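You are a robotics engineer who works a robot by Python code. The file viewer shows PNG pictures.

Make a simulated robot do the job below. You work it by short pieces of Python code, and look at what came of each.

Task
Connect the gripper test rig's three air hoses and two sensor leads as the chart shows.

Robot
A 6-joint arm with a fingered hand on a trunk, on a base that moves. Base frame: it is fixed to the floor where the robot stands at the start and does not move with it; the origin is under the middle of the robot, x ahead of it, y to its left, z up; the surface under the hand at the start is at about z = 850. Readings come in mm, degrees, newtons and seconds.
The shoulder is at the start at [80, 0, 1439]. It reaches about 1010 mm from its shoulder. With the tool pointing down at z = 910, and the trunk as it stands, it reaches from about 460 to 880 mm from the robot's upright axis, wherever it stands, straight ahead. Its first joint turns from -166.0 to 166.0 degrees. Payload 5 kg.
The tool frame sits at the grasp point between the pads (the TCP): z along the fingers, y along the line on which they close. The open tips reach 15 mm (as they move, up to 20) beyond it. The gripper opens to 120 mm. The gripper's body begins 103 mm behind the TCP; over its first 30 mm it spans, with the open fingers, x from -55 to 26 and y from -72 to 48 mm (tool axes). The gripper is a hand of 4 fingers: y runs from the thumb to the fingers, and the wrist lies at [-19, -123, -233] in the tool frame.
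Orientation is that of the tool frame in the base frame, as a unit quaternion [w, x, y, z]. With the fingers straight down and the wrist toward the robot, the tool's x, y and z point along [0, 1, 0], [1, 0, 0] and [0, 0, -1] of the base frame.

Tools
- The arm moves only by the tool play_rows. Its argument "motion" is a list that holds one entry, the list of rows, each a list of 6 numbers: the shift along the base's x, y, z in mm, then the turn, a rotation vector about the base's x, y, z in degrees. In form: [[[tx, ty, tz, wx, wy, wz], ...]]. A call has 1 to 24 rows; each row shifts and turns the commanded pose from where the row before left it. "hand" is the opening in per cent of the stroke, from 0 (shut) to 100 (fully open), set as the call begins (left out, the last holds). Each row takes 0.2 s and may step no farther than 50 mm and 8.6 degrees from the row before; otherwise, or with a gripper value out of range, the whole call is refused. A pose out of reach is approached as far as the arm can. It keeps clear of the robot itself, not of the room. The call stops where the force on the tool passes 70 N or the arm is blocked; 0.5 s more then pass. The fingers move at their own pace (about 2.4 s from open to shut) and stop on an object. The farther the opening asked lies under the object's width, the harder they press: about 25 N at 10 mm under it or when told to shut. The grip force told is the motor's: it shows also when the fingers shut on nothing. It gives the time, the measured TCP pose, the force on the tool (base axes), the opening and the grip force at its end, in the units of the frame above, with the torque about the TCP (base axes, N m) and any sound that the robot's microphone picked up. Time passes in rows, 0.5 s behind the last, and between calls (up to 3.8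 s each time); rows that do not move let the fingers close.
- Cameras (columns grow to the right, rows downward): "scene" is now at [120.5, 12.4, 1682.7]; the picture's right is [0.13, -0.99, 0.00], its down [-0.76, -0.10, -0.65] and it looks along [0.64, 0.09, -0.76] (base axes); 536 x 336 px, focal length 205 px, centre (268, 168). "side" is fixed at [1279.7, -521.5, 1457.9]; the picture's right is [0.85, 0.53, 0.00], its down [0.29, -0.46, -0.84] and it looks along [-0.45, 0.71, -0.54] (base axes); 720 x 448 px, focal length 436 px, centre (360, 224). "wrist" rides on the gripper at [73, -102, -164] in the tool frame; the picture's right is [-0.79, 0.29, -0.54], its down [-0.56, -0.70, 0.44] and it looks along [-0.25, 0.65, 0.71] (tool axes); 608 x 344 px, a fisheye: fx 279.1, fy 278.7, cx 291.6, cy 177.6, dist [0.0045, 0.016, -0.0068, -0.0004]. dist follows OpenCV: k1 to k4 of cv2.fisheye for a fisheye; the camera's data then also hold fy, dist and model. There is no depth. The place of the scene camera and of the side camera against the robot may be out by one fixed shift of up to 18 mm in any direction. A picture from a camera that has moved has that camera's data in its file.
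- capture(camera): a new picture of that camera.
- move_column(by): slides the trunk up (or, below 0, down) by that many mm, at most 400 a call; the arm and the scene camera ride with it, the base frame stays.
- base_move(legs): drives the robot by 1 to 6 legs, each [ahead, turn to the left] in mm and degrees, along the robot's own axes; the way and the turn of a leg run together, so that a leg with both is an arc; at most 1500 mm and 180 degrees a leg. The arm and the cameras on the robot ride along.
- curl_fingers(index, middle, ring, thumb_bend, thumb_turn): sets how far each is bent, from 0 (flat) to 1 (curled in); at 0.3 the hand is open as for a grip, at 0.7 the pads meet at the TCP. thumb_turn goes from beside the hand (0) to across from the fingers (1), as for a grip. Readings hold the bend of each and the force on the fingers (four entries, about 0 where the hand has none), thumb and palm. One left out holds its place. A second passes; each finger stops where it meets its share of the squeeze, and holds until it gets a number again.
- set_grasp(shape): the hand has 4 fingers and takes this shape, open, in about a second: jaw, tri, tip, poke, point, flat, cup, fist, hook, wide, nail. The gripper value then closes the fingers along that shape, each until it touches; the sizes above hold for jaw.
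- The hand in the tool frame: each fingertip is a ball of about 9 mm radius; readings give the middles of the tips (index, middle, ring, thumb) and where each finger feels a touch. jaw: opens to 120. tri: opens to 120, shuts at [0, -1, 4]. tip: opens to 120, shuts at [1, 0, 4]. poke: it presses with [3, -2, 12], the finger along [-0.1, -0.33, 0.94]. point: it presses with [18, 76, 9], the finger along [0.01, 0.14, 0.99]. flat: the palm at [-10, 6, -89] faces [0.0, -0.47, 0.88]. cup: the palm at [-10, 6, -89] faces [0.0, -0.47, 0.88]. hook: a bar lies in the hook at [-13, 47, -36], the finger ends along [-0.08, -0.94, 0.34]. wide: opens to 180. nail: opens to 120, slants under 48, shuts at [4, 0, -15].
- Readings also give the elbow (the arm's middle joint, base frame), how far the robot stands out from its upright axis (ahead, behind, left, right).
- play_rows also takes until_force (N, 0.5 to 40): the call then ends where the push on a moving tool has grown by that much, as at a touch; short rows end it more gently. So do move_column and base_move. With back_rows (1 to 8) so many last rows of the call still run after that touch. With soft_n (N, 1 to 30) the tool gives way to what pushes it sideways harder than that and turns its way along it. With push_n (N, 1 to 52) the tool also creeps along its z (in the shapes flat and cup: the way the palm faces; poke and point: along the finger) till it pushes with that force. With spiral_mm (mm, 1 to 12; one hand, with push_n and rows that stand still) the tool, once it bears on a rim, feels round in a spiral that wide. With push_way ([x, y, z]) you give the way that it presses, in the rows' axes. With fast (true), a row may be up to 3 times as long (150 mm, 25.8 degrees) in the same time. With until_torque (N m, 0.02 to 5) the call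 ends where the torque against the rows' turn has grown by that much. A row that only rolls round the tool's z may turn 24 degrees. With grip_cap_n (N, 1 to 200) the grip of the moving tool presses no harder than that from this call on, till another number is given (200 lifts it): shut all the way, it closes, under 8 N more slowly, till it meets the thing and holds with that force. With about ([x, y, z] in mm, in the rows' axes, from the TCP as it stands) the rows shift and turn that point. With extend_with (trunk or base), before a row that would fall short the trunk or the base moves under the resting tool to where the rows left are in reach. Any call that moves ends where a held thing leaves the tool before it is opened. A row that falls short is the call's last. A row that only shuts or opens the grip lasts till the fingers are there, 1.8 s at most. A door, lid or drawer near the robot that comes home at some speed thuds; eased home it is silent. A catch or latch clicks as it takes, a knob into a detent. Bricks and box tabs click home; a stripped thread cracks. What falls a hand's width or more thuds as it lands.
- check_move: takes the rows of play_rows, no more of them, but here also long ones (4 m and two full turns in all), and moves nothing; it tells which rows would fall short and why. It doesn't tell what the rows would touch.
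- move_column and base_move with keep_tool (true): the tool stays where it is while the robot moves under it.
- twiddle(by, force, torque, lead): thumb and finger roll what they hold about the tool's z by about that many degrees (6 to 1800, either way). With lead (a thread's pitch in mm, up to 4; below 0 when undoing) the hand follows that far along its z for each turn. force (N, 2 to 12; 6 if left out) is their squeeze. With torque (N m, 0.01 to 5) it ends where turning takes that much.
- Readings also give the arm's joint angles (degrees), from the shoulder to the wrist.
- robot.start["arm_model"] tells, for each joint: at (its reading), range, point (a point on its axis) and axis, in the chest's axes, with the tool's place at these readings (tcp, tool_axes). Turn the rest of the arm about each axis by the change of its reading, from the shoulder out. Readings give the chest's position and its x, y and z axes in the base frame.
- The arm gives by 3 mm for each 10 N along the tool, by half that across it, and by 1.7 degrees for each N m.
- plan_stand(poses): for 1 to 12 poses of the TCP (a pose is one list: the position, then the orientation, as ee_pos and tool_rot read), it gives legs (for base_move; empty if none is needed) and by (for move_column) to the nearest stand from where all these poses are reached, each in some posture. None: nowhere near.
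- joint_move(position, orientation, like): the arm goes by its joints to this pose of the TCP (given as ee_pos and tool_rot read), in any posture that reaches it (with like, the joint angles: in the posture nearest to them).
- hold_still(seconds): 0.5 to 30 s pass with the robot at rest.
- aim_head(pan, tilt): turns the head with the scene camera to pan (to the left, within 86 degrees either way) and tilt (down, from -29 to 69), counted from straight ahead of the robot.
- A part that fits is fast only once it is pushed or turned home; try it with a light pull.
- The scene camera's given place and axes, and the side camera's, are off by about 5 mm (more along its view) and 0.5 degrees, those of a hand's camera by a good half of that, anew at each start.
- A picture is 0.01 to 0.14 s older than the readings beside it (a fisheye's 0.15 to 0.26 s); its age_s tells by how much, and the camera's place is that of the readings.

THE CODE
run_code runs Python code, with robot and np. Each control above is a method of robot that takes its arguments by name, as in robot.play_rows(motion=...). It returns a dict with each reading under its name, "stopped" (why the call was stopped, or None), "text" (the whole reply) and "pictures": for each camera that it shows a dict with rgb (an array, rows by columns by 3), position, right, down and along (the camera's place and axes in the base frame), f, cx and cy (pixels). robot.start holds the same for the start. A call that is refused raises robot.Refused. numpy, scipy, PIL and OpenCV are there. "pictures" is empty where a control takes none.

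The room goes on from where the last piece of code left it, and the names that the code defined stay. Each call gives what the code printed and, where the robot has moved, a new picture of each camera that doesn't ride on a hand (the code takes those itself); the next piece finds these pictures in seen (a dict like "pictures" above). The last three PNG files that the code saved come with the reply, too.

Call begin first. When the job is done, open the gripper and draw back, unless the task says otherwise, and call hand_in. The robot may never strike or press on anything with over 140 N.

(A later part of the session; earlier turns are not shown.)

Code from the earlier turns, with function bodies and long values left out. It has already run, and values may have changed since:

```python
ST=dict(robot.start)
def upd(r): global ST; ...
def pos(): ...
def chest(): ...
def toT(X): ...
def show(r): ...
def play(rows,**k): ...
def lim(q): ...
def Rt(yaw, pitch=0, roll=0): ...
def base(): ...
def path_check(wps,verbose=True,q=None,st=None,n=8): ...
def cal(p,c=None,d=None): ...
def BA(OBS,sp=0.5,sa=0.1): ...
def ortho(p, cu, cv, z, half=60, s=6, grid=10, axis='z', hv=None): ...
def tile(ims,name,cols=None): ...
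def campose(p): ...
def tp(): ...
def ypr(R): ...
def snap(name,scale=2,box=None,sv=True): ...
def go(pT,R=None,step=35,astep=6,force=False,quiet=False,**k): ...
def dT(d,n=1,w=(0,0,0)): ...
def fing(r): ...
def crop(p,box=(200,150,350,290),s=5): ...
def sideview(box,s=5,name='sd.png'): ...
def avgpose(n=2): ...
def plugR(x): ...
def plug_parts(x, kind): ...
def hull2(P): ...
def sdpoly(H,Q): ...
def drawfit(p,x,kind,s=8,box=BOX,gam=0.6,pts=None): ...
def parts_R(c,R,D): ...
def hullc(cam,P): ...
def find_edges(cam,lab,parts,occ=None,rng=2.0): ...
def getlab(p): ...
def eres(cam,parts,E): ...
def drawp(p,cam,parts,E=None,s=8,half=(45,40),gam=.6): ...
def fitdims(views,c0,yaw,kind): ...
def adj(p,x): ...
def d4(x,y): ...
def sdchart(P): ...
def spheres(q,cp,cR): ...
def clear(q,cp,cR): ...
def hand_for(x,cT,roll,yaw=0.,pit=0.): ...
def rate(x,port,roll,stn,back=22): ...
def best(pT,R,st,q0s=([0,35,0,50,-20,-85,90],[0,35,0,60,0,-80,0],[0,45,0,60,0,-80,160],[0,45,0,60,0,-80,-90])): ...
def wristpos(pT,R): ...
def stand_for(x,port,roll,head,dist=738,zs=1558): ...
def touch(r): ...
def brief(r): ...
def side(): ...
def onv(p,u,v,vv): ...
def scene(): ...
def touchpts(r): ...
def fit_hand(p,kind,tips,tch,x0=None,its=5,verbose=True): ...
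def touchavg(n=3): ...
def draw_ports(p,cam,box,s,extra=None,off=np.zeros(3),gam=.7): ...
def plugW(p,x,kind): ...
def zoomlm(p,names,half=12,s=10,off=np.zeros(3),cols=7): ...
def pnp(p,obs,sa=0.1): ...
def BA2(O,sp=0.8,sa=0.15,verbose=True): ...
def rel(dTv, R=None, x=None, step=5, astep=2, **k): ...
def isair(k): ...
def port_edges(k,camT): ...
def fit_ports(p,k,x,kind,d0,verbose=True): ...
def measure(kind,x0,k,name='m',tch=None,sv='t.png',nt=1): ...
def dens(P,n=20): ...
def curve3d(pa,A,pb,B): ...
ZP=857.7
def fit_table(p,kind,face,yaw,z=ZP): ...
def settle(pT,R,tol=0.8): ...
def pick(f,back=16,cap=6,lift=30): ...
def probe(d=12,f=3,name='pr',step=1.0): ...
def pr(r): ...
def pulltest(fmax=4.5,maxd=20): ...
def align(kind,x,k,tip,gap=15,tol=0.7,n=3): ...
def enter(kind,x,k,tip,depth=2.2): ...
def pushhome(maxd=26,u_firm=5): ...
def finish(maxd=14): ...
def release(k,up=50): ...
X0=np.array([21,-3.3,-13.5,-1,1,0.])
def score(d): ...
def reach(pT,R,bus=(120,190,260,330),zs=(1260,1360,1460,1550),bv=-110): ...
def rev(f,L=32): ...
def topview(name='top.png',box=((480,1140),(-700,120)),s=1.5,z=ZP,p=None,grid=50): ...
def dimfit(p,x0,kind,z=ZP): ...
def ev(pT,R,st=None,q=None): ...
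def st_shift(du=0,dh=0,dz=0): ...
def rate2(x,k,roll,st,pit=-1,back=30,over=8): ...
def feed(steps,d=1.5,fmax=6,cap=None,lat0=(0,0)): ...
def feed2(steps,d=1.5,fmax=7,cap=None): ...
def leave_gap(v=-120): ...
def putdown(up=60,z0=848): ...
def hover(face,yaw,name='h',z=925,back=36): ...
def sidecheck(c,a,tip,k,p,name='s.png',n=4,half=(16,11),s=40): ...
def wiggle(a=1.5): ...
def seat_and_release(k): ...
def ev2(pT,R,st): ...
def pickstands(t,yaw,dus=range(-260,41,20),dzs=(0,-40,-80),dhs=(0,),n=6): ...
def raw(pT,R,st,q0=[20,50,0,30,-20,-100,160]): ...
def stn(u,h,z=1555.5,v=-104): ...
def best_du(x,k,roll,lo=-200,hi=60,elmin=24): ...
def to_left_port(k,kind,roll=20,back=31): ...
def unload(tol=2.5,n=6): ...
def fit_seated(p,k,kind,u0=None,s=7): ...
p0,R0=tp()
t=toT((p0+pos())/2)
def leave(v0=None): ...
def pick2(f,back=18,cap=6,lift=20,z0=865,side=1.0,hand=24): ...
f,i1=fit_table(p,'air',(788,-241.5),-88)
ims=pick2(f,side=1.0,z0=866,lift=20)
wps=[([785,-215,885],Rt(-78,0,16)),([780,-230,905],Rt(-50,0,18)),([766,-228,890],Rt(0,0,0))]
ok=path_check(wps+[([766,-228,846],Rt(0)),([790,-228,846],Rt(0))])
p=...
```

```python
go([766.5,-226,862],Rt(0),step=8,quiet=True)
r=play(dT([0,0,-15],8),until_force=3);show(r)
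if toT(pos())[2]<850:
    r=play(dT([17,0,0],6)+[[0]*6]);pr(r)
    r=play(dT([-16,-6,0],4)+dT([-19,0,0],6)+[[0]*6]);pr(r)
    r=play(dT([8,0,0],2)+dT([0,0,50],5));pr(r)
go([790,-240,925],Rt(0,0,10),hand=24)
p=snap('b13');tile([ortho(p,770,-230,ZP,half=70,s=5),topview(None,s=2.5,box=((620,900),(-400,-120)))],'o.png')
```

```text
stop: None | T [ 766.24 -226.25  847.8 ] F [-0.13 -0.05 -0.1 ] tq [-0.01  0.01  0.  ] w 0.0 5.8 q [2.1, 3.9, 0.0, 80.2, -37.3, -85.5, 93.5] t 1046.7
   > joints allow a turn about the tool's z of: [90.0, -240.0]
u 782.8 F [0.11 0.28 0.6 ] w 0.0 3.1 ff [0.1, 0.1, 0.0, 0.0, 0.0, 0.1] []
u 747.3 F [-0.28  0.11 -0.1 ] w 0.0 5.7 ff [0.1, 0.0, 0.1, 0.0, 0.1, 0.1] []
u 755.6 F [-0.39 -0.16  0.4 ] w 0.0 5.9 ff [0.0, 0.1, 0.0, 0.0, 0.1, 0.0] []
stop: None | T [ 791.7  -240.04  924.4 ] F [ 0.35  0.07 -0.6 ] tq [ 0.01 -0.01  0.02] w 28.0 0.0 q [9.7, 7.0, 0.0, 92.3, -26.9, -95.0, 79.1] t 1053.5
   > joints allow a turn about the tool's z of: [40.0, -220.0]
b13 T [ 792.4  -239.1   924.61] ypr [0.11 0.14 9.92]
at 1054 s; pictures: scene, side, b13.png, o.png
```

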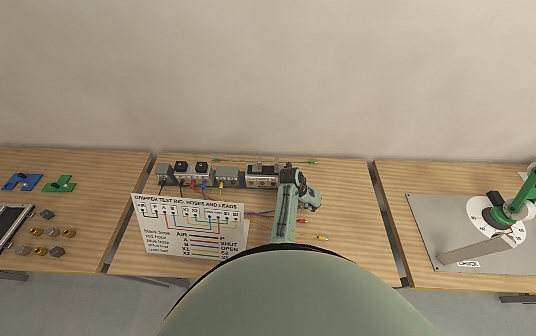

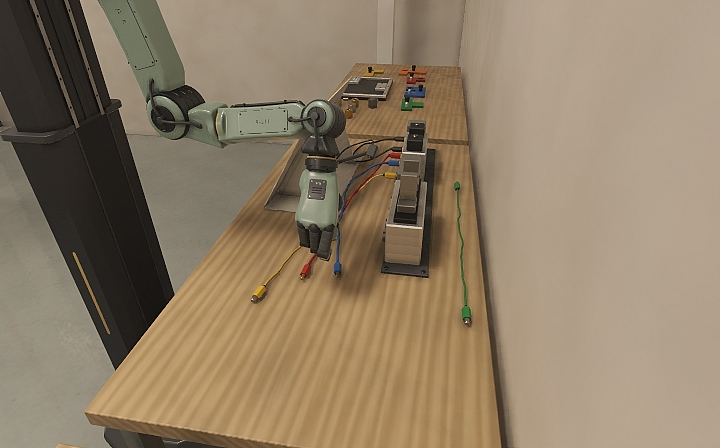

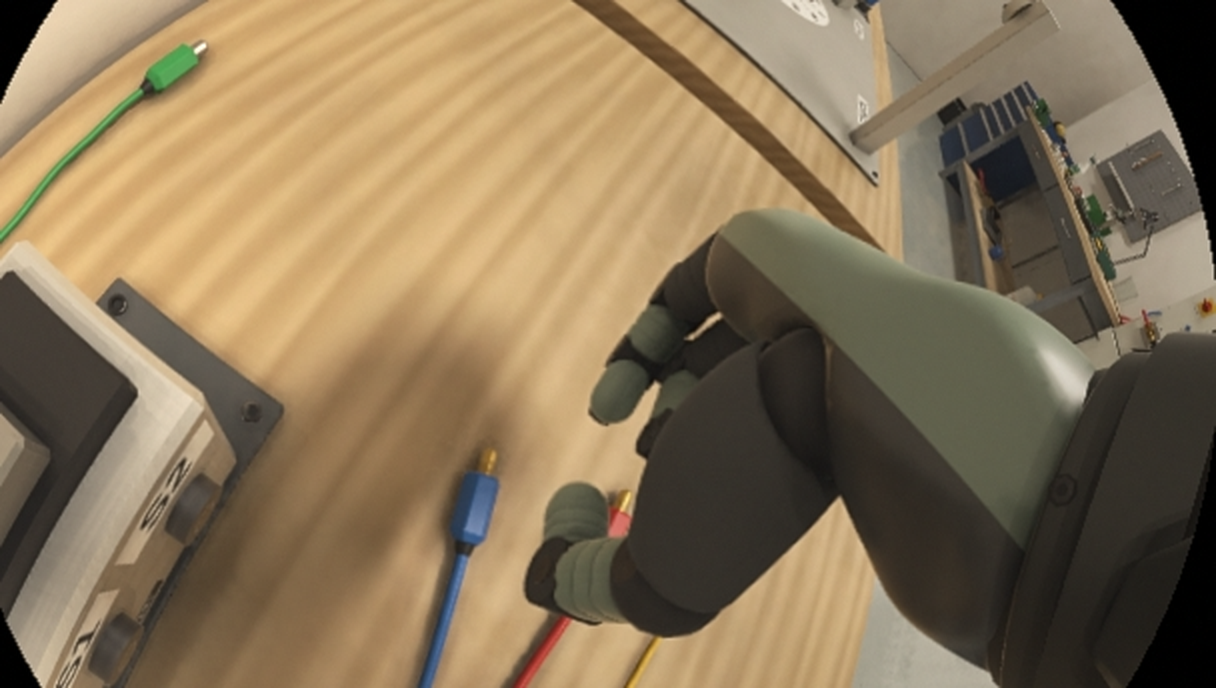

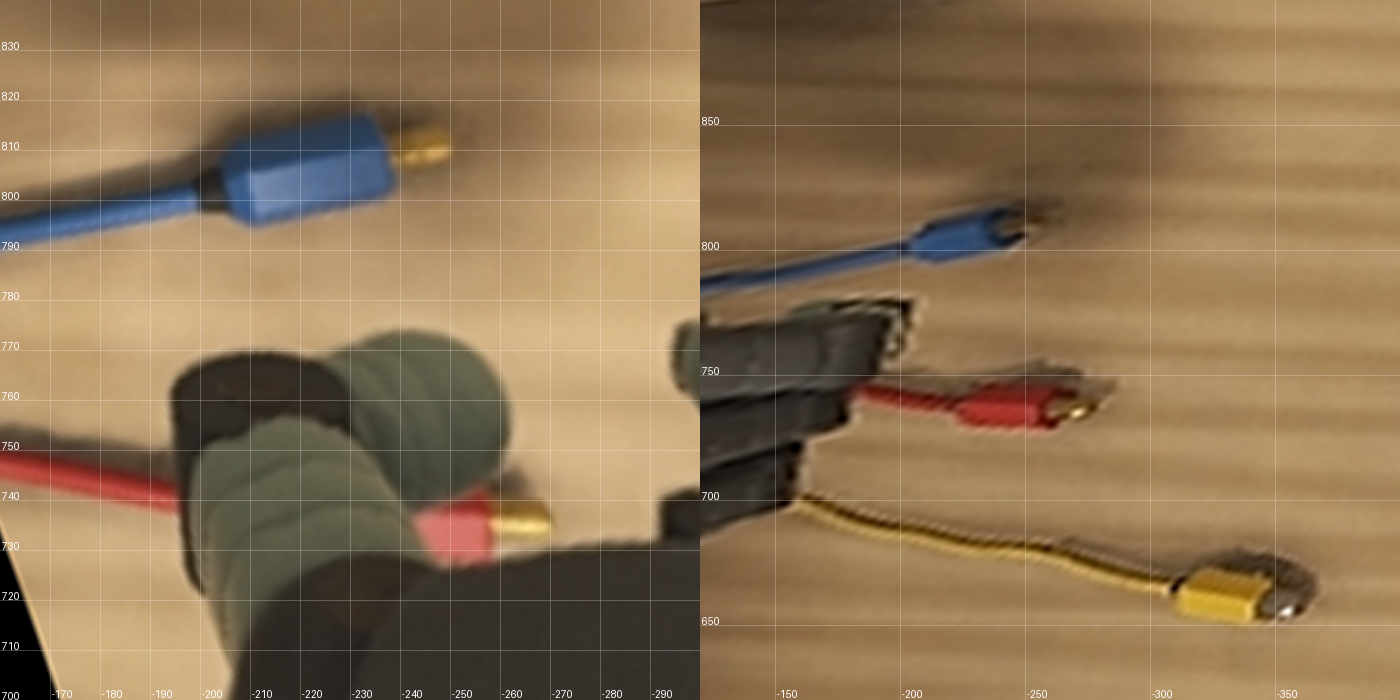

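```python
for du in (0,10,20,30):
    st=st_shift(du);print(du,ev2([806,-214,842],Rt(-87),st),ev2([806,-214,866],Rt(-87),st))
go([790,-240,930],Rt(0,0,15),quiet=True)
r=upd(robot.base_move(legs=[[22,0]],keep_tool=True));print(base(),toT(chest()[0]))
wps=[([795,-235,912],Rt(-50,0,22)),([803,-215,885],Rt(-78,0,16)),([803,-204,868],Rt(-87,0,4))]
ok=path_check(wps);print(ok)
if ok:
    for w in wps: go(*w,step=15,astep=5,quiet=True)
    show(ST);p=snap('b14');f,i1=fit_table(p,'air',(809,-236),-78);i1.save('t.png');sideview((300,90,460,290),5)
```

```text
0 None {'lim': 3, 'el': 26, 'q6': -102, 'q7': 169, 'cl': (19, 'rig')}
10 None {'lim': 3, 'el': 34, 'q6': -106, 'q7': 168, 'cl': (19, 'rig')}
20 {'lim': 3, 'el': 26, 'q6': -100, 'q7': 169, 'cl': (8, 'rig')} {'lim': 4, 'el': 39, 'q6': -108, 'q7': 168, 'cl': (19, 'rig')}
30 {'lim': 3, 'el': 33, 'q6': -103, 'q7': 168, 'cl': (8, 'rig')} {'lim': 4, 'el': 44, 'q6': -110, 'q7': 167, 'cl': (19, 'rig')}
[ 288.89 -105.05    2.3 ] [ 291.07 -106.06 1557.8 ]
  wp [ 795 -235  912] q [15, 9, 0, 90, -12, -107, 124] lim 7.7 err 0.0 {'chart': (122, 'fore'), 'wall': (233, 'cam'), 'table': (64, 'index'), 'rig': (79, 'thumb'), 'next': (435, 'palm'), 'plugs': (348, 'thumb')}
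  wp [ 803 -215  885] q [12, 16, 0, 75, -8, -110, 157] lim 4.7 err 0.0 {'chart': (108, 'elbow'), 'wall': (225, 'wrist'), 'table': (41, 'index'), 'rig': (51, 'thumb'), 'next': (435, 'palm'), 'plugs': (327, 'palm')}
  wp [ 803 -204  868] q [10, 27, 0, 53, -6, -112, 168] lim 3.0 err 0.0 {'chart': (96, 'elbow'), 'wall': (168, 'wrist'), 'table': (31, 'index'), 'rig': (19, 'wrist'), 'next': (435, 'palm'), 'plugs': (307, 'palm')}
True
stop: None | T [ 799.94 -205.79  866.1 ] F [ 0.36 -1.23  0.5 ] tq [-0.03  0.03  0.01] w 29.5 0.0 q [10.5, 26.3, 0.0, 53.0, -6.6, -111.5, 167.9] t 1061.1
   > joints allow a turn about the tool's z of: [0.0, -330.0]
b14 T [ 801.02 -205.54  867.06] ypr [-86.78   0.12   4.08]
table fit [ 809.25 -237.14  -77.29] ee-cam [-1.19 -0.53 -0.86]
at 1062 s; pictures: scene, side, b14.png, t.png, sd.png
```

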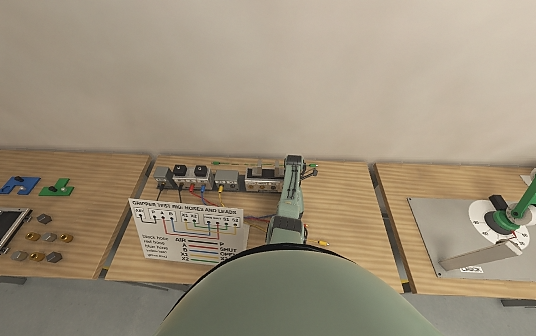

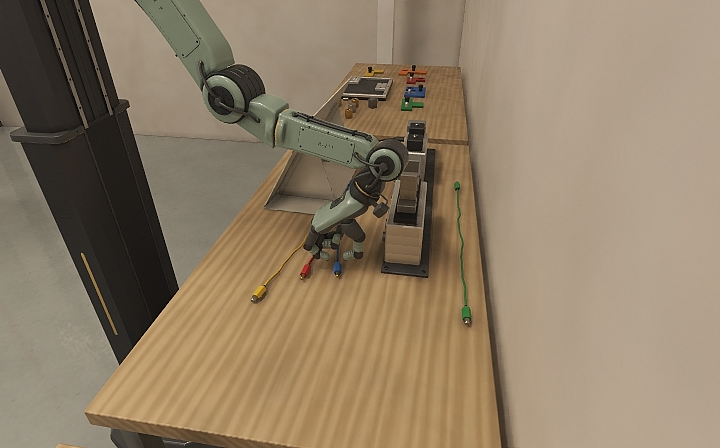

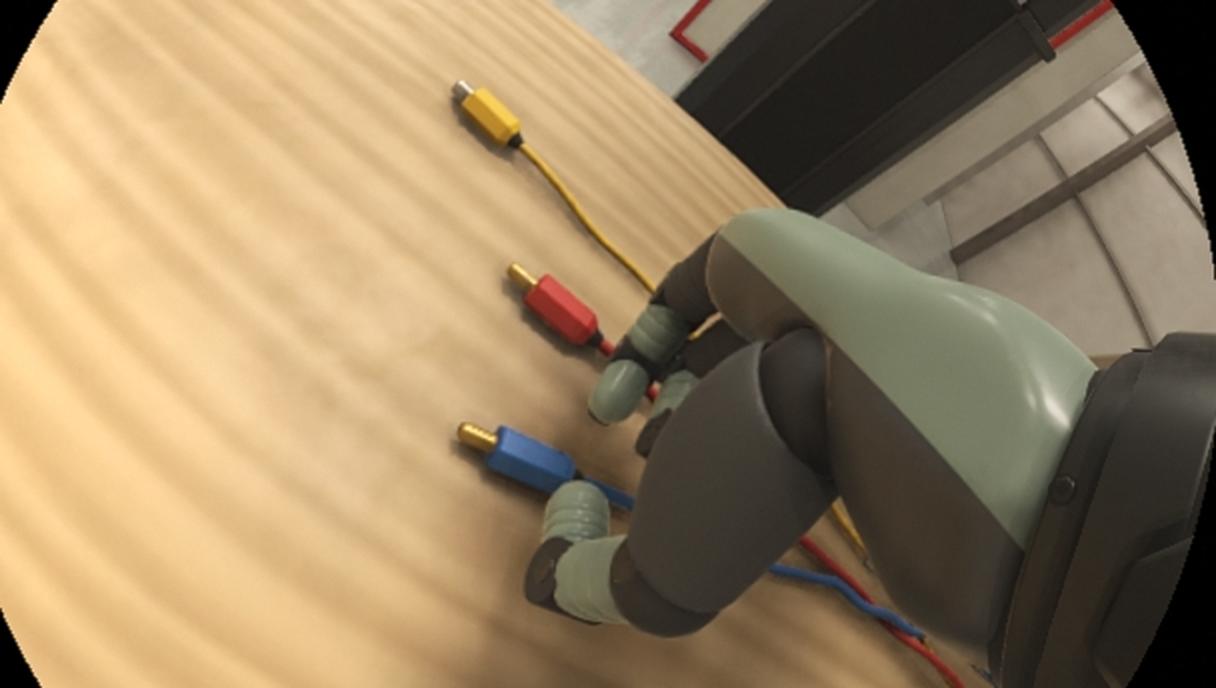

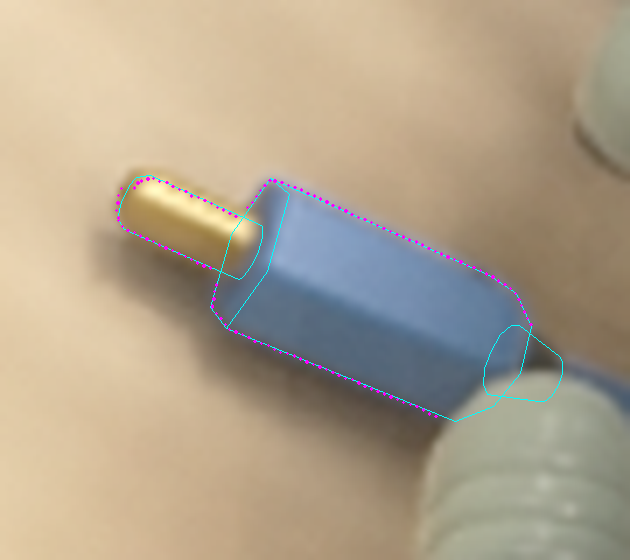

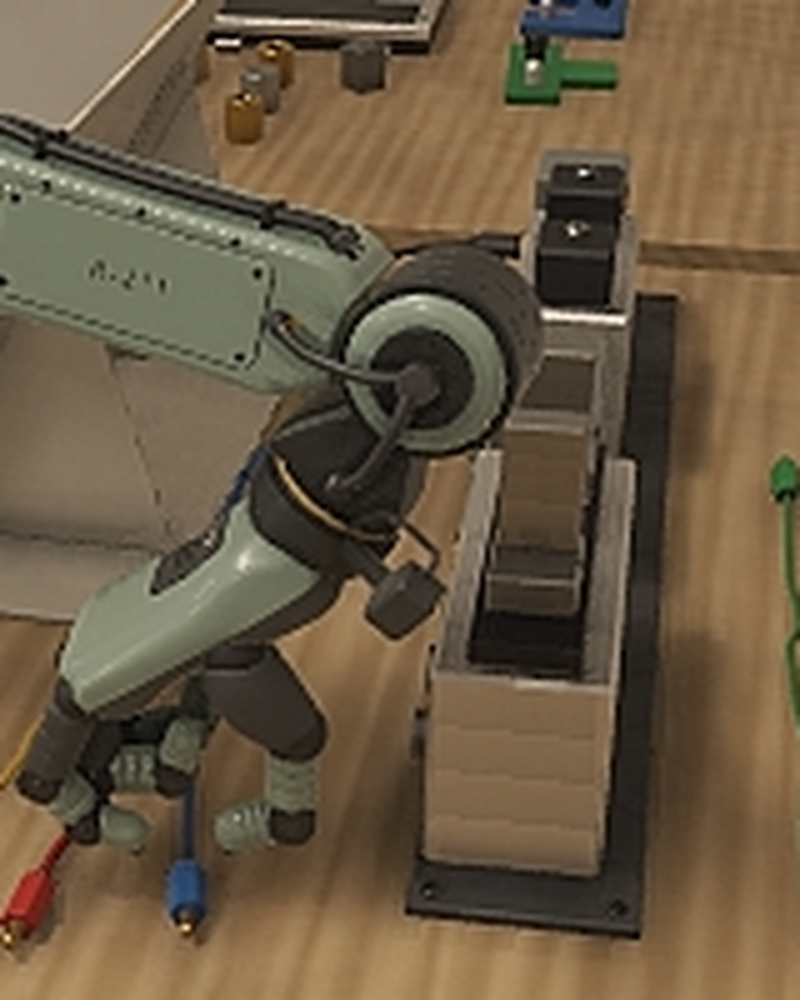

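```python
def reyaw(f,yaw,back=18):
    a=np.array([np.cos(np.radians(f[2])),np.sin(np.radians(f[2]))]);b=np.array([np.cos(np.radians(yaw)),np.sin(np.radians(yaw))])
    return np.r_[f[:2]-a*back+b*back,yaw]
ims=pick2(reyaw(f,-85.5),side=-1.0,z0=866,lift=20);tile(ims,'t.png')
```

```text
stop: stopped in row 10: the force on the tool changed by as much as was asked; the commanded pose now lies on the row's line, as far along as the tool got | T [ 802.53 -217.04  843.6 ] F [0.14 0.59 2.4 ] tq [-0.04  0.02 -0.02] w 28.8 0.1 q [11.0, 35.3, 0.0, 31.0, -8.0, -102.9, 167.5] t 1067.3
   > touch: [[8.0, 18.5, -6.4], -, -, -]
   > joints allow a turn about the tool's z of: [0.0, -330.0]
   > stopped in row 10: the force on the tool changed by as much as was asked; the commanded pose now lies on the row's line, as far along as the tool got
pk0 T [ 803.34 -214.63  842.47] ypr [-85.55   0.2   -0.3 ]
1070.9 w 12.5 6.3 I [4.7, 13.1, -15.0] T [3.1, -19.7, -16.9] ['touch: [[4.5, 6.9, -12.8], -, -, [4.1, -11.0, -14.6]]'] 6.1 5.8 None
pk1 T [ 804.7  -215.71  843.04] ypr [-85.57   0.24  -0.26]
1072.7 w 11.8 5.8 I [4.6, 14.1, -15.1] T [3.1, -19.7, -16.9] ['touch: [[3.3, 6.5, -12.0], -, -, [3.8, -10.3, -12.8]]'] 4.2 4.0 None
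pk2 T [ 804.35 -215.64  862.76] ypr [-85.48   0.25  -0.26]
at 1073 s; pictures: scene, side, t.png
```

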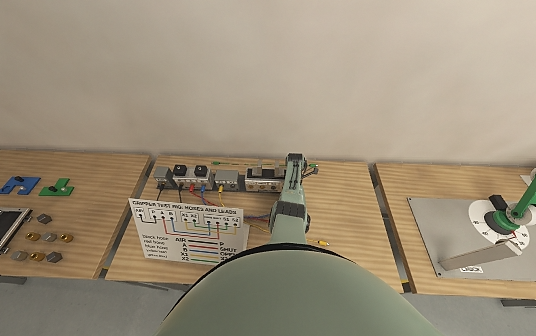

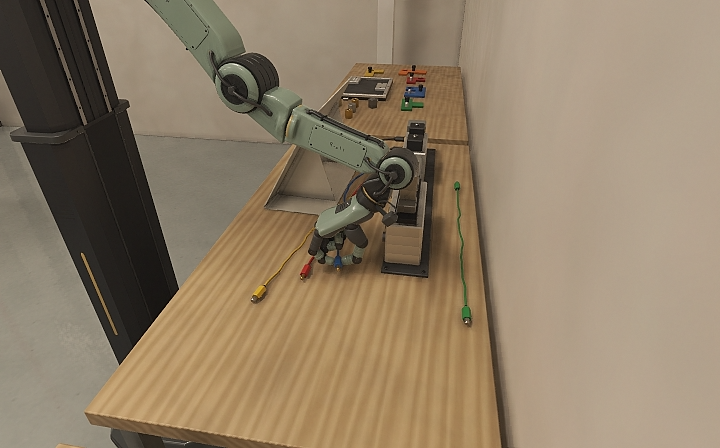

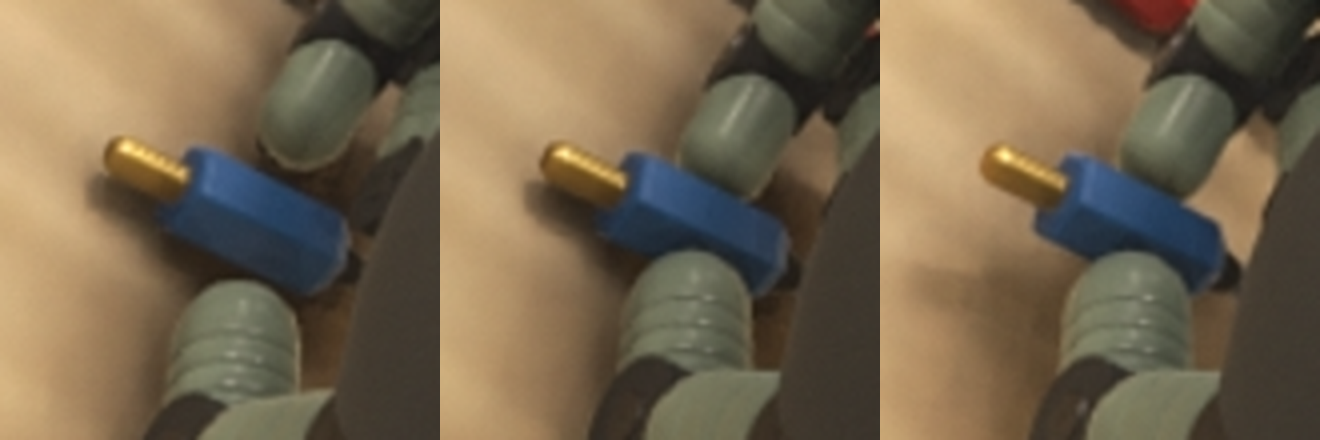

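```python
wps=[([800,-203,882],Rt(-78,0,15)),([795,-185,912],Rt(-48,0,22)),([800,-165,940],Rt(0,0,20))]
ok=path_check(wps);print(ok)
if ok:
    for w in wps: go(*w,step=8,astep=4,quiet=True);brief(ST)
    du,d=best_du(X0+[1.5,0,2,0,0,0],'OPEN',20,elmin=30);print(du,d)
    r=upd(robot.base_move(legs=[[du,0]],keep_tool=True));show(r);print(base(),toT(chest()[0]),rate2(X0+[1.5,0,2,0,0,0],'OPEN',20,chest()))
    p=snap('b15');sideview((200,60,520,340),5)
```

```text
wp [ 800 -203  882] q [10, 16, 0, 74, -8, -111, 158] lim 3.3 err 0.0 {'chart': (97, 'elbow'), 'wall': (161, 'wrist'), 'table': (30, 'index'), 'rig': (19, 'wrist'), 'next': (454, 'cam'), 'plugs': (314, 'palm')}
  wp [ 795 -185  912] q [9, 8, 0, 91, -12, -109, 129] lim 3.3 err 0.0 {'chart': (96, 'fore'), 'wall': (161, 'wrist'), 'table': (30, 'index'), 'rig': (19, 'wrist'), 'next': (454, 'cam'), 'plugs': (308, 'thumb')}
  wp [ 800 -165  940] q [6, 5, 0, 99, -17, -102, 82] lim 3.3 err 0.0 {'chart': (89, 'fore'), 'wall': (161, 'wrist'), 'table': (30, 'index'), 'rig': (19, 'wrist'), 'next': (454, 'cam'), 'plugs': (285, 'thumb')}
True
1074.6 w 10.5 5.8 I [4.5, 13.1, -14.9] T [2.9, -18.4, -16.3] ['touch: [[4.4, 7.0, -13.5], -, -, [3.1, -10.5, -12.8]]'] 5.2 4.8 None
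1076.5 w 10.5 6.0 I [4.5, 13.1, -14.9] T [2.9, -18.4, -16.3] ['touch: [[4.5, 6.7, -12.4], -, -, [4.0, -11.4, -11.2]]'] 5.1 4.5 None
1079.4 w 9.9 2.6 I [4.7, 13.0, -13.8] T [2.9, -18.4, -16.3] ['touch: [[3.8, 6.1, -10.0], -, -, [2.2, -11.0, -9.0]]'] 3.0 3.4 None
-104 {'chart': 9, 'chart_seat': 29, 'el': (51, 37, 32), 'lim': 26, 'rig': 2}
stop: None | T [ 802.14 -165.46  940.2 ] F [0.05 1.17 0.1 ] tq [0.01 0.01 0.02] w 8.9 6.2 q [4.8, 20.0, 0.0, 78.5, -17.0, -97.4, 85.1] t 1084.6
   > touch: [[3.5, 6.4, -8.4], -, -, [3.2, -10.4, -9.1]]
[ 181.45 -109.91    2.2 ] [ 187.28 -109.94 1557.8 ] {'chart': 8, 'chart_seat': 27, 'el': (52, 39, 35), 'lim': 25, 'rig': 2}
b15 T [ 802.33 -164.07  938.59] ypr [-0.16  0.06 20.15]
at 1085 s; pictures: scene, side, b15.png, sd.png
```

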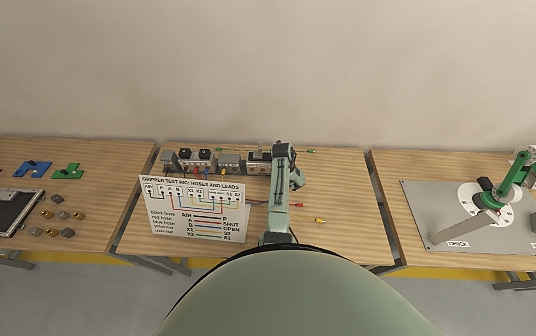

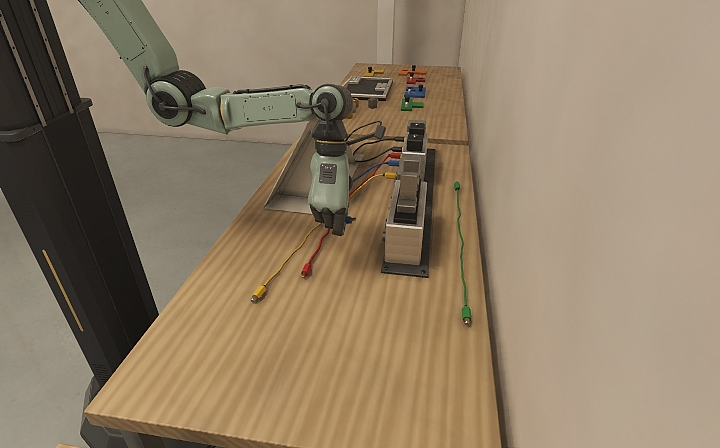

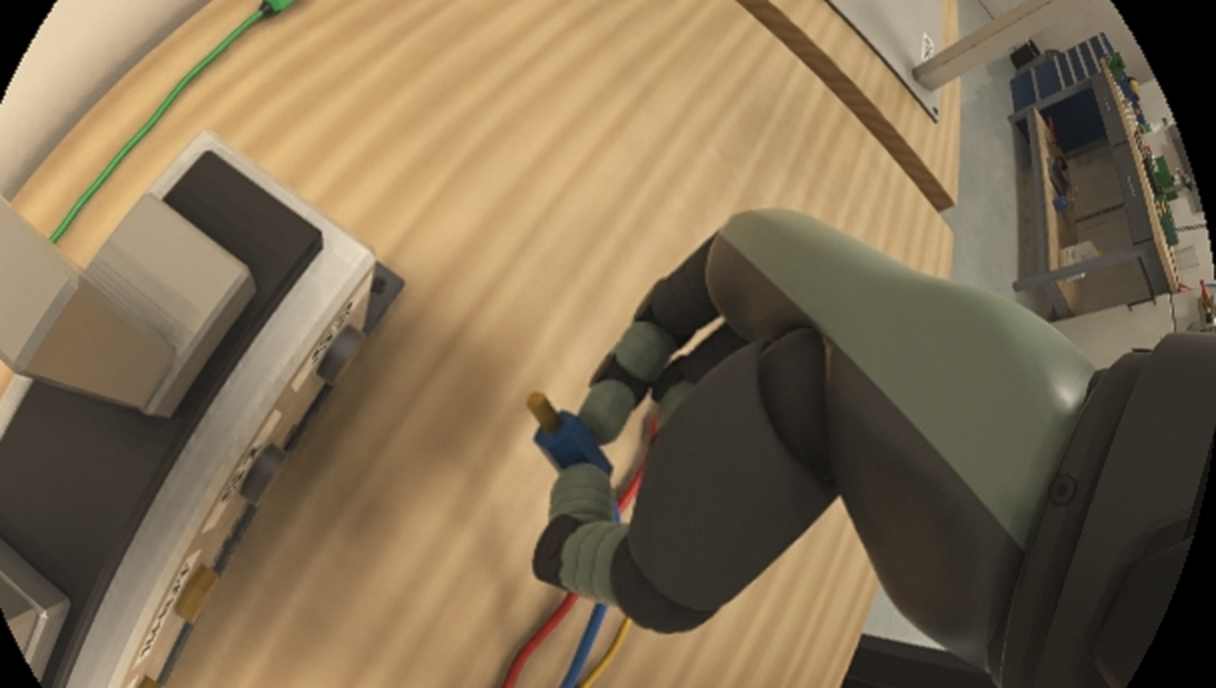

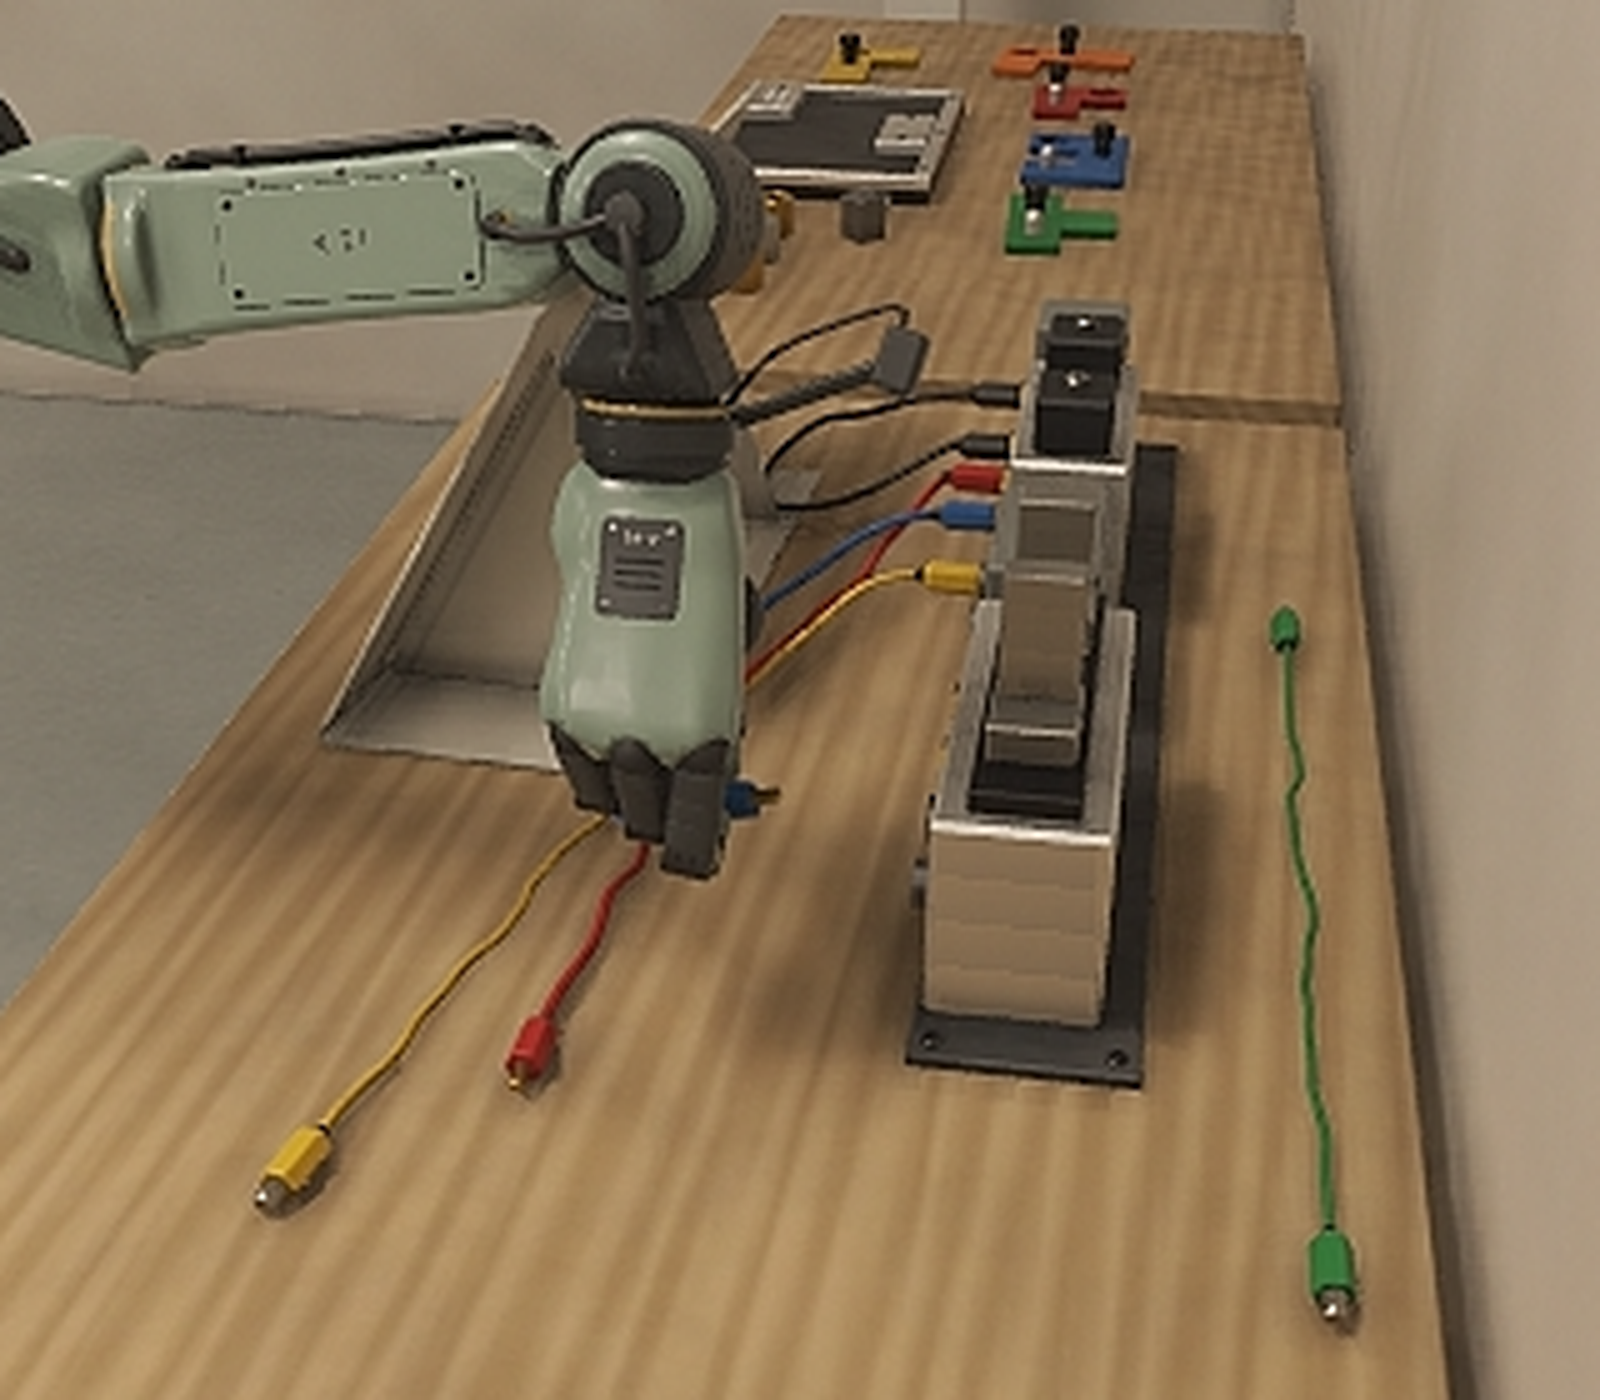

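```python
p=snap('b16',sv=False);tch=touchavg(2);print(tch)
ims=[]
for g in ([21,0,-15,5,15,0],[20,2,-17,10,22,20]):
    x,i1=fit_hand(p,'air',ST['fingertips'],tch,np.array(g,float));ims.append(i1)
c,a,tip=plugW(p,x,'air');print(np.degrees([np.arctan2(a[1],a[0]),np.arcsin(a[2])]))
tile(ims,'t.png');sidecheck(c,a,tip,'OPEN',p,half=(24,16),s=24)
```

```text
b16 T [ 802.4 -164.1  938.5] ypr [-0.17  0.07 20.16]
[[  3.3    6.25  -8.15]
 [  2.55 -10.85  -8.65]]
  fit 77.5 [ 21.68  -0.54 -13.95   6.27  23.82   4.6 ]
  fit 76.5 [ 21.7   -0.56 -13.99   6.15  23.92   4.58]
  fit 66.4 [ 21.69  -0.05 -13.52   7.74  21.38 -27.94]
  tip [ 34.42   0.86 -19.6 ] touch mid [ 2.92 -2.3  -8.4 ]
  fit 78.3 [ 21.72  -0.58 -14.02   6.33  23.72   4.24]
  fit 78.3 [ 21.69  -0.53 -13.94   6.33  23.73   4.59]
  fit 66.4 [ 21.61   0.08 -13.35   8.    21.24  31.43]
  tip [ 34.45   0.83 -19.65] touch mid [ 2.92 -2.3  -8.4 ]
[-14.52  19.99]
at 1087 s; pictures: scene, side, t.png, s.png
```

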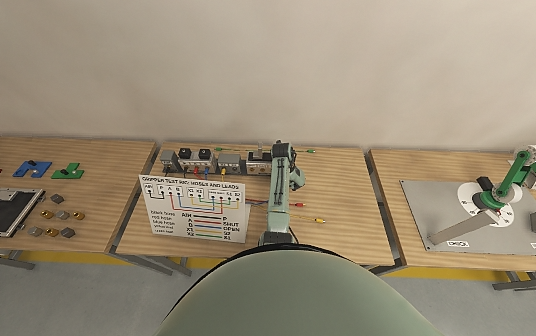

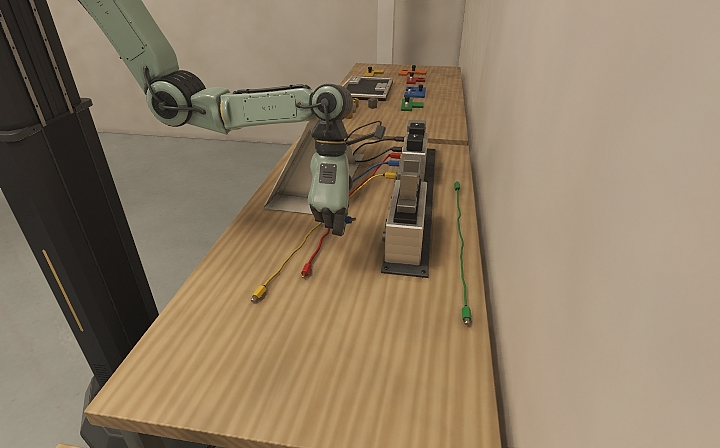

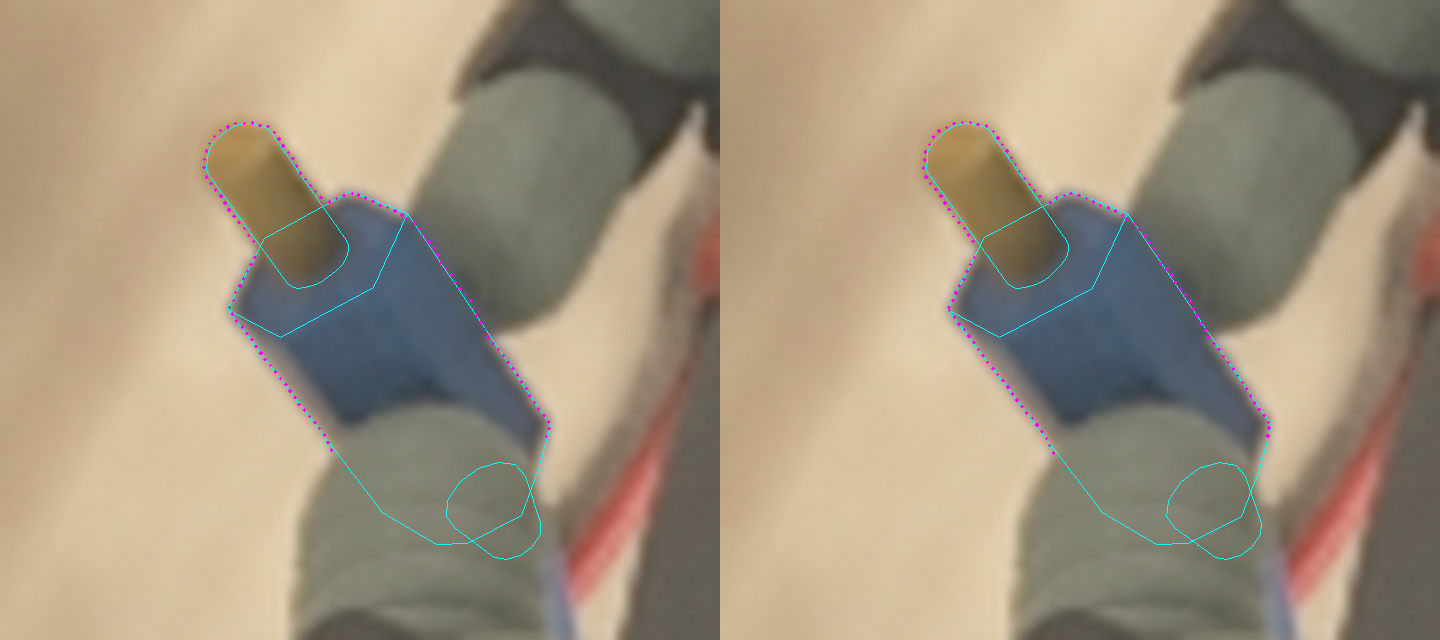

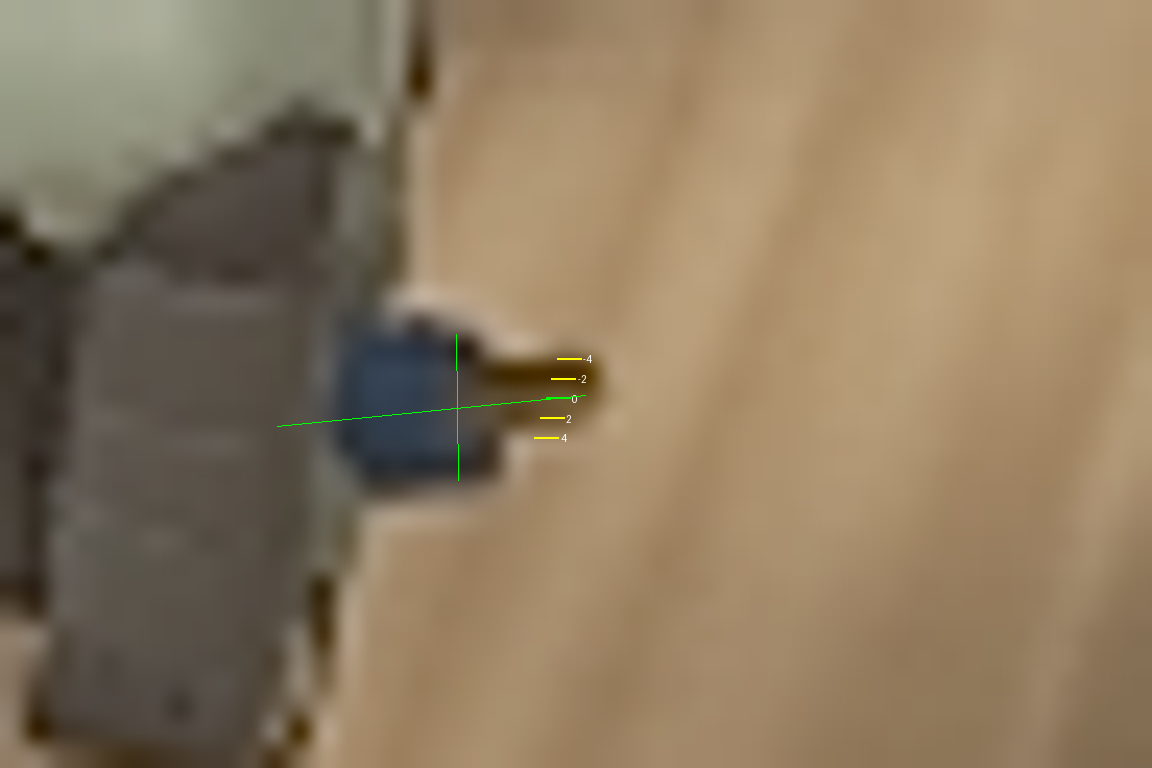

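```python
R=Rt(-5,0,9)
wps=[([812,-145,905],R),([812,-145,862],R),([812,-145,849],R)]
ok=path_check(wps);print(ok)
if ok:
    go(*wps[0],step=8,astep=3,quiet=True);go(*wps[1],step=6,quiet=True);ims=[]
    for i in range(7):
        r=play(dT([0,0,-2],1)+[[0]*6]*2);m=pr(r);print('   z',toT(pos())[2])
        ims.append(crop(robot.capture(camera='wrist')['pictures']['wrist'],(230,170,340,280),4))
        if m[2]>1.5: break
    tile(ims,'t.png',4)
```

```text
wp [ 812 -145  905] q [-3, 24, 0, 65, -28, -94, 100] lim 18.1 err 0.0 {'chart': (30, 'fore'), 'wall': (217, 'cam'), 'table': (65, 'index'), 'rig': (15, 'cam'), 'next': (505, 'palm'), 'plugs': (239, 'thumb')}
  wp [ 812 -145  862] q [-3, 25, 0, 55, -28, -86, 103] lim 18.1 err 0.0 {'chart': (20, 'fore'), 'wall': (217, 'cam'), 'table': (22, 'index'), 'rig': (4, 'cam'), 'next': (505, 'palm'), 'plugs': (231, 'thumb')}
  wp [ 812 -145  849] q [-3, 26, 0, 52, -28, -84, 105] lim 18.1 err 0.0 {'chart': (19, 'fore'), 'wall': (217, 'cam'), 'table': (9, 'index'), 'rig': (4, 'cam'), 'next': (505, 'palm'), 'plugs': (225, 'wrist')}
True
u 812.5 F [-0.32  0.35 -0.18] w 7.2 6.2 ff [4.5, 0.1, 0.0, 0.1, 4.7, 0.1] ['touch: [[3.1, 5.2, -7.4], -, -, [-1.1, -10.5, -4.4]]']
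   z 859.5
u 811.6 F [-0.18 -0.63 -0.16] w 7.2 5.6 ff [4.5, 0.0, 0.0, 0.0, 4.7, 0.0] ['touch: [[2.4, 4.9, -6.8], -, -, [-0.9, -11.2, -5.8]]']
   z 858.9
u 811.4 F [ 0.06  0.04 -0.38] w 7.2 5.8 ff [4.6, 0.0, 0.0, 0.0, 4.6, 0.1] ['touch: [[3.0, 5.0, -6.1], -, -, [-0.7, -10.4, -5.1]]']
   z 855.7
u 810.8 F [ 0.07  0.08 -0.04] w 7.3 6.1 ff [4.9, 0.0, 0.1, 0.1, 4.8, 0.0] ['touch: [[2.8, 5.2, -6.7], -, -, [-1.0, -11.1, -5.4]]']
   z 854.9
u 811.1 F [-0.49 -0.11  3.05] w 7.3 5.7 ff [6.3, 0.0, 0.1, 0.0, 6.3, 0.0] ['touch: [[1.6, 4.2, -8.4], -, -, [-0.4, -11.5, -6.4]]']
   z 854.4
at 1094 s; pictures: scene, side, t.png
```

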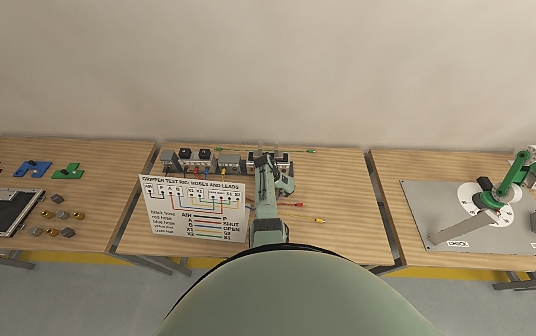

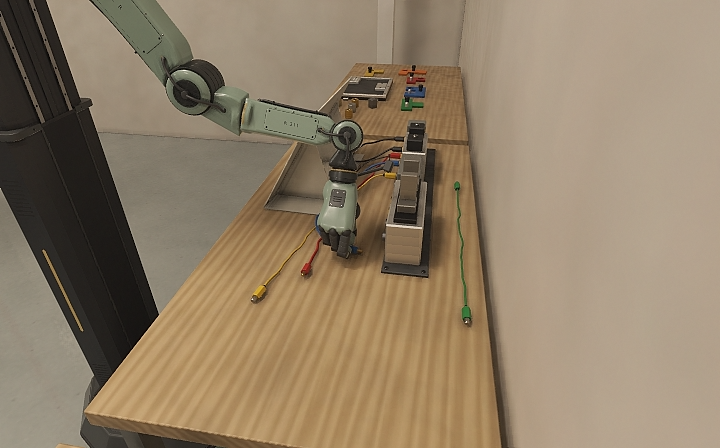

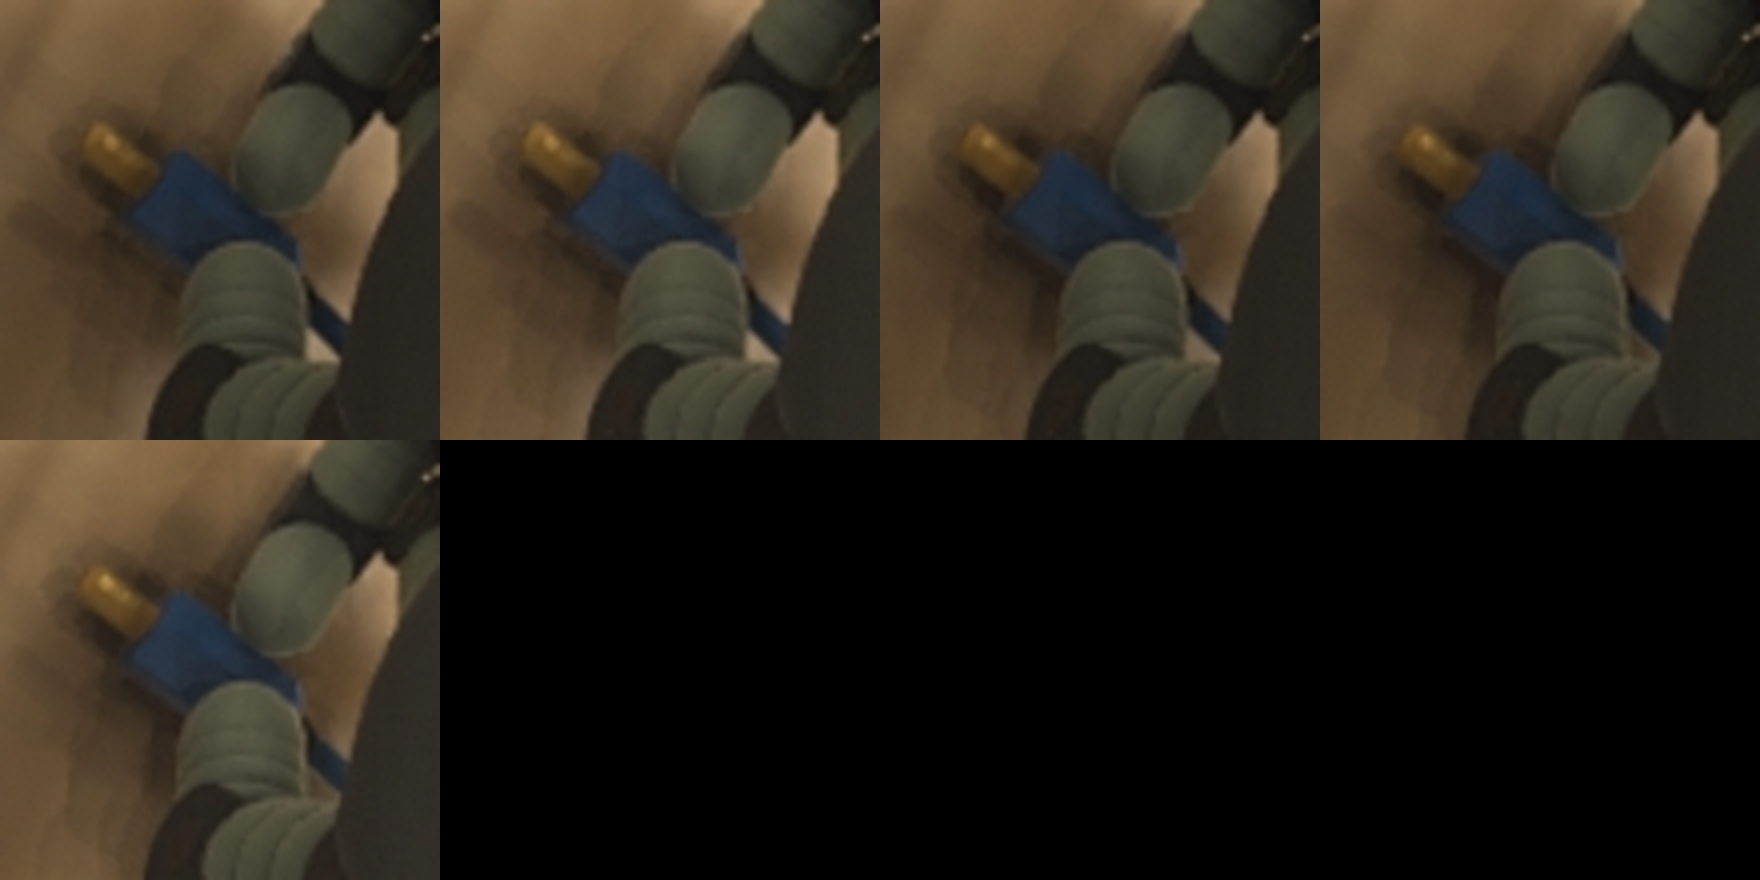

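```python
R=Rt(-15,0,0)
wps=[([800,-160,858],Rt(-10,0,5)),([785,-172,857],R),([785,-172,843],R)]
ok=path_check(wps);print(ok)
if ok:
    play(dT([0,0,4],2))
    for w in wps[:2]: go(*w,step=4,astep=2,quiet=True);brief(ST)
    r=play(dT([0,0,-3],2)+[[0]*6]);pr(r)
    p=snap('b17',sv=False);i0=crop(p,(230,170,340,280),4)
    r=play([[0]*6]*6,hand=22);brief(r)
    p=snap('b18');tile([i0,crop(p,(230,170,340,280),4),ortho(p,790,-175,ZP,half=45,s=5)],'t.png')
```

```text
wp [ 800 -160  858] q [-3, 26, 0, 53, -31, -88, 109] lim 26.8 err 0.0 {'chart': (17, 'fore'), 'wall': (220, 'cam'), 'table': (14, 'index'), 'rig': (7, 'cam'), 'next': (526, 'index'), 'plugs': (225, 'wrist')}
  wp [ 785 -172  857] q [-4, 27, 0, 49, -34, -91, 115] lim 23.9 err 0.0 {'chart': (11, 'fore'), 'wall': (220, 'cam'), 'table': (14, 'index'), 'rig': (7, 'cam'), 'next': (518, 'index'), 'plugs': (212, 'wrist')}
  wp [ 785 -172  843] q [-4, 28, 0, 45, -34, -88, 117] lim 23.9 err 0.0 {'chart': (10, 'fore'), 'wall': (220, 'cam'), 'table': (9, 'index'), 'rig': (7, 'cam'), 'next': (518, 'index'), 'plugs': (203, 'wrist')}
True
1095.8 w 7.3 6.4 I [4.8, 11.4, -14.4] T [3.6, -17.0, -15.8] ['touch: [[1.6, 4.1, -6.8], -, -, [-1.3, -10.4, -5.9]]'] 4.9 5.2 None
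1097.3 w 7.1 5.7 I [4.8, 11.4, -14.4] T [3.6, -17.0, -15.8] ['touch: [[0.9, 3.5, -7.5], -, -, [-1.1, -11.3, -6.2]]'] 5.3 5.6 None
u 782.4 F [-1.07  0.55  2.2 ] w 7.4 6.1 ff [6.2, 0.1, 0.0, 0.0, 6.1, 0.0] ['touch: [[3.3, 5.0, -7.6], -, -, [-1.5, -10.9, -5.8]]']
b17 T [ 782.77 -170.15  853.74] ypr [-14.92   0.02   0.09]
1100.9 w 26.4 0.1 I [3.7, 22.6, -15.2] T [2.4, -24.0, -16.2] [] 0.0 0.0 None
b18 T [ 783.85 -170.01  852.34] ypr [-14.82   0.15   0.13]
at 1101 s; pictures: scene, side, b18.png, t.png
```

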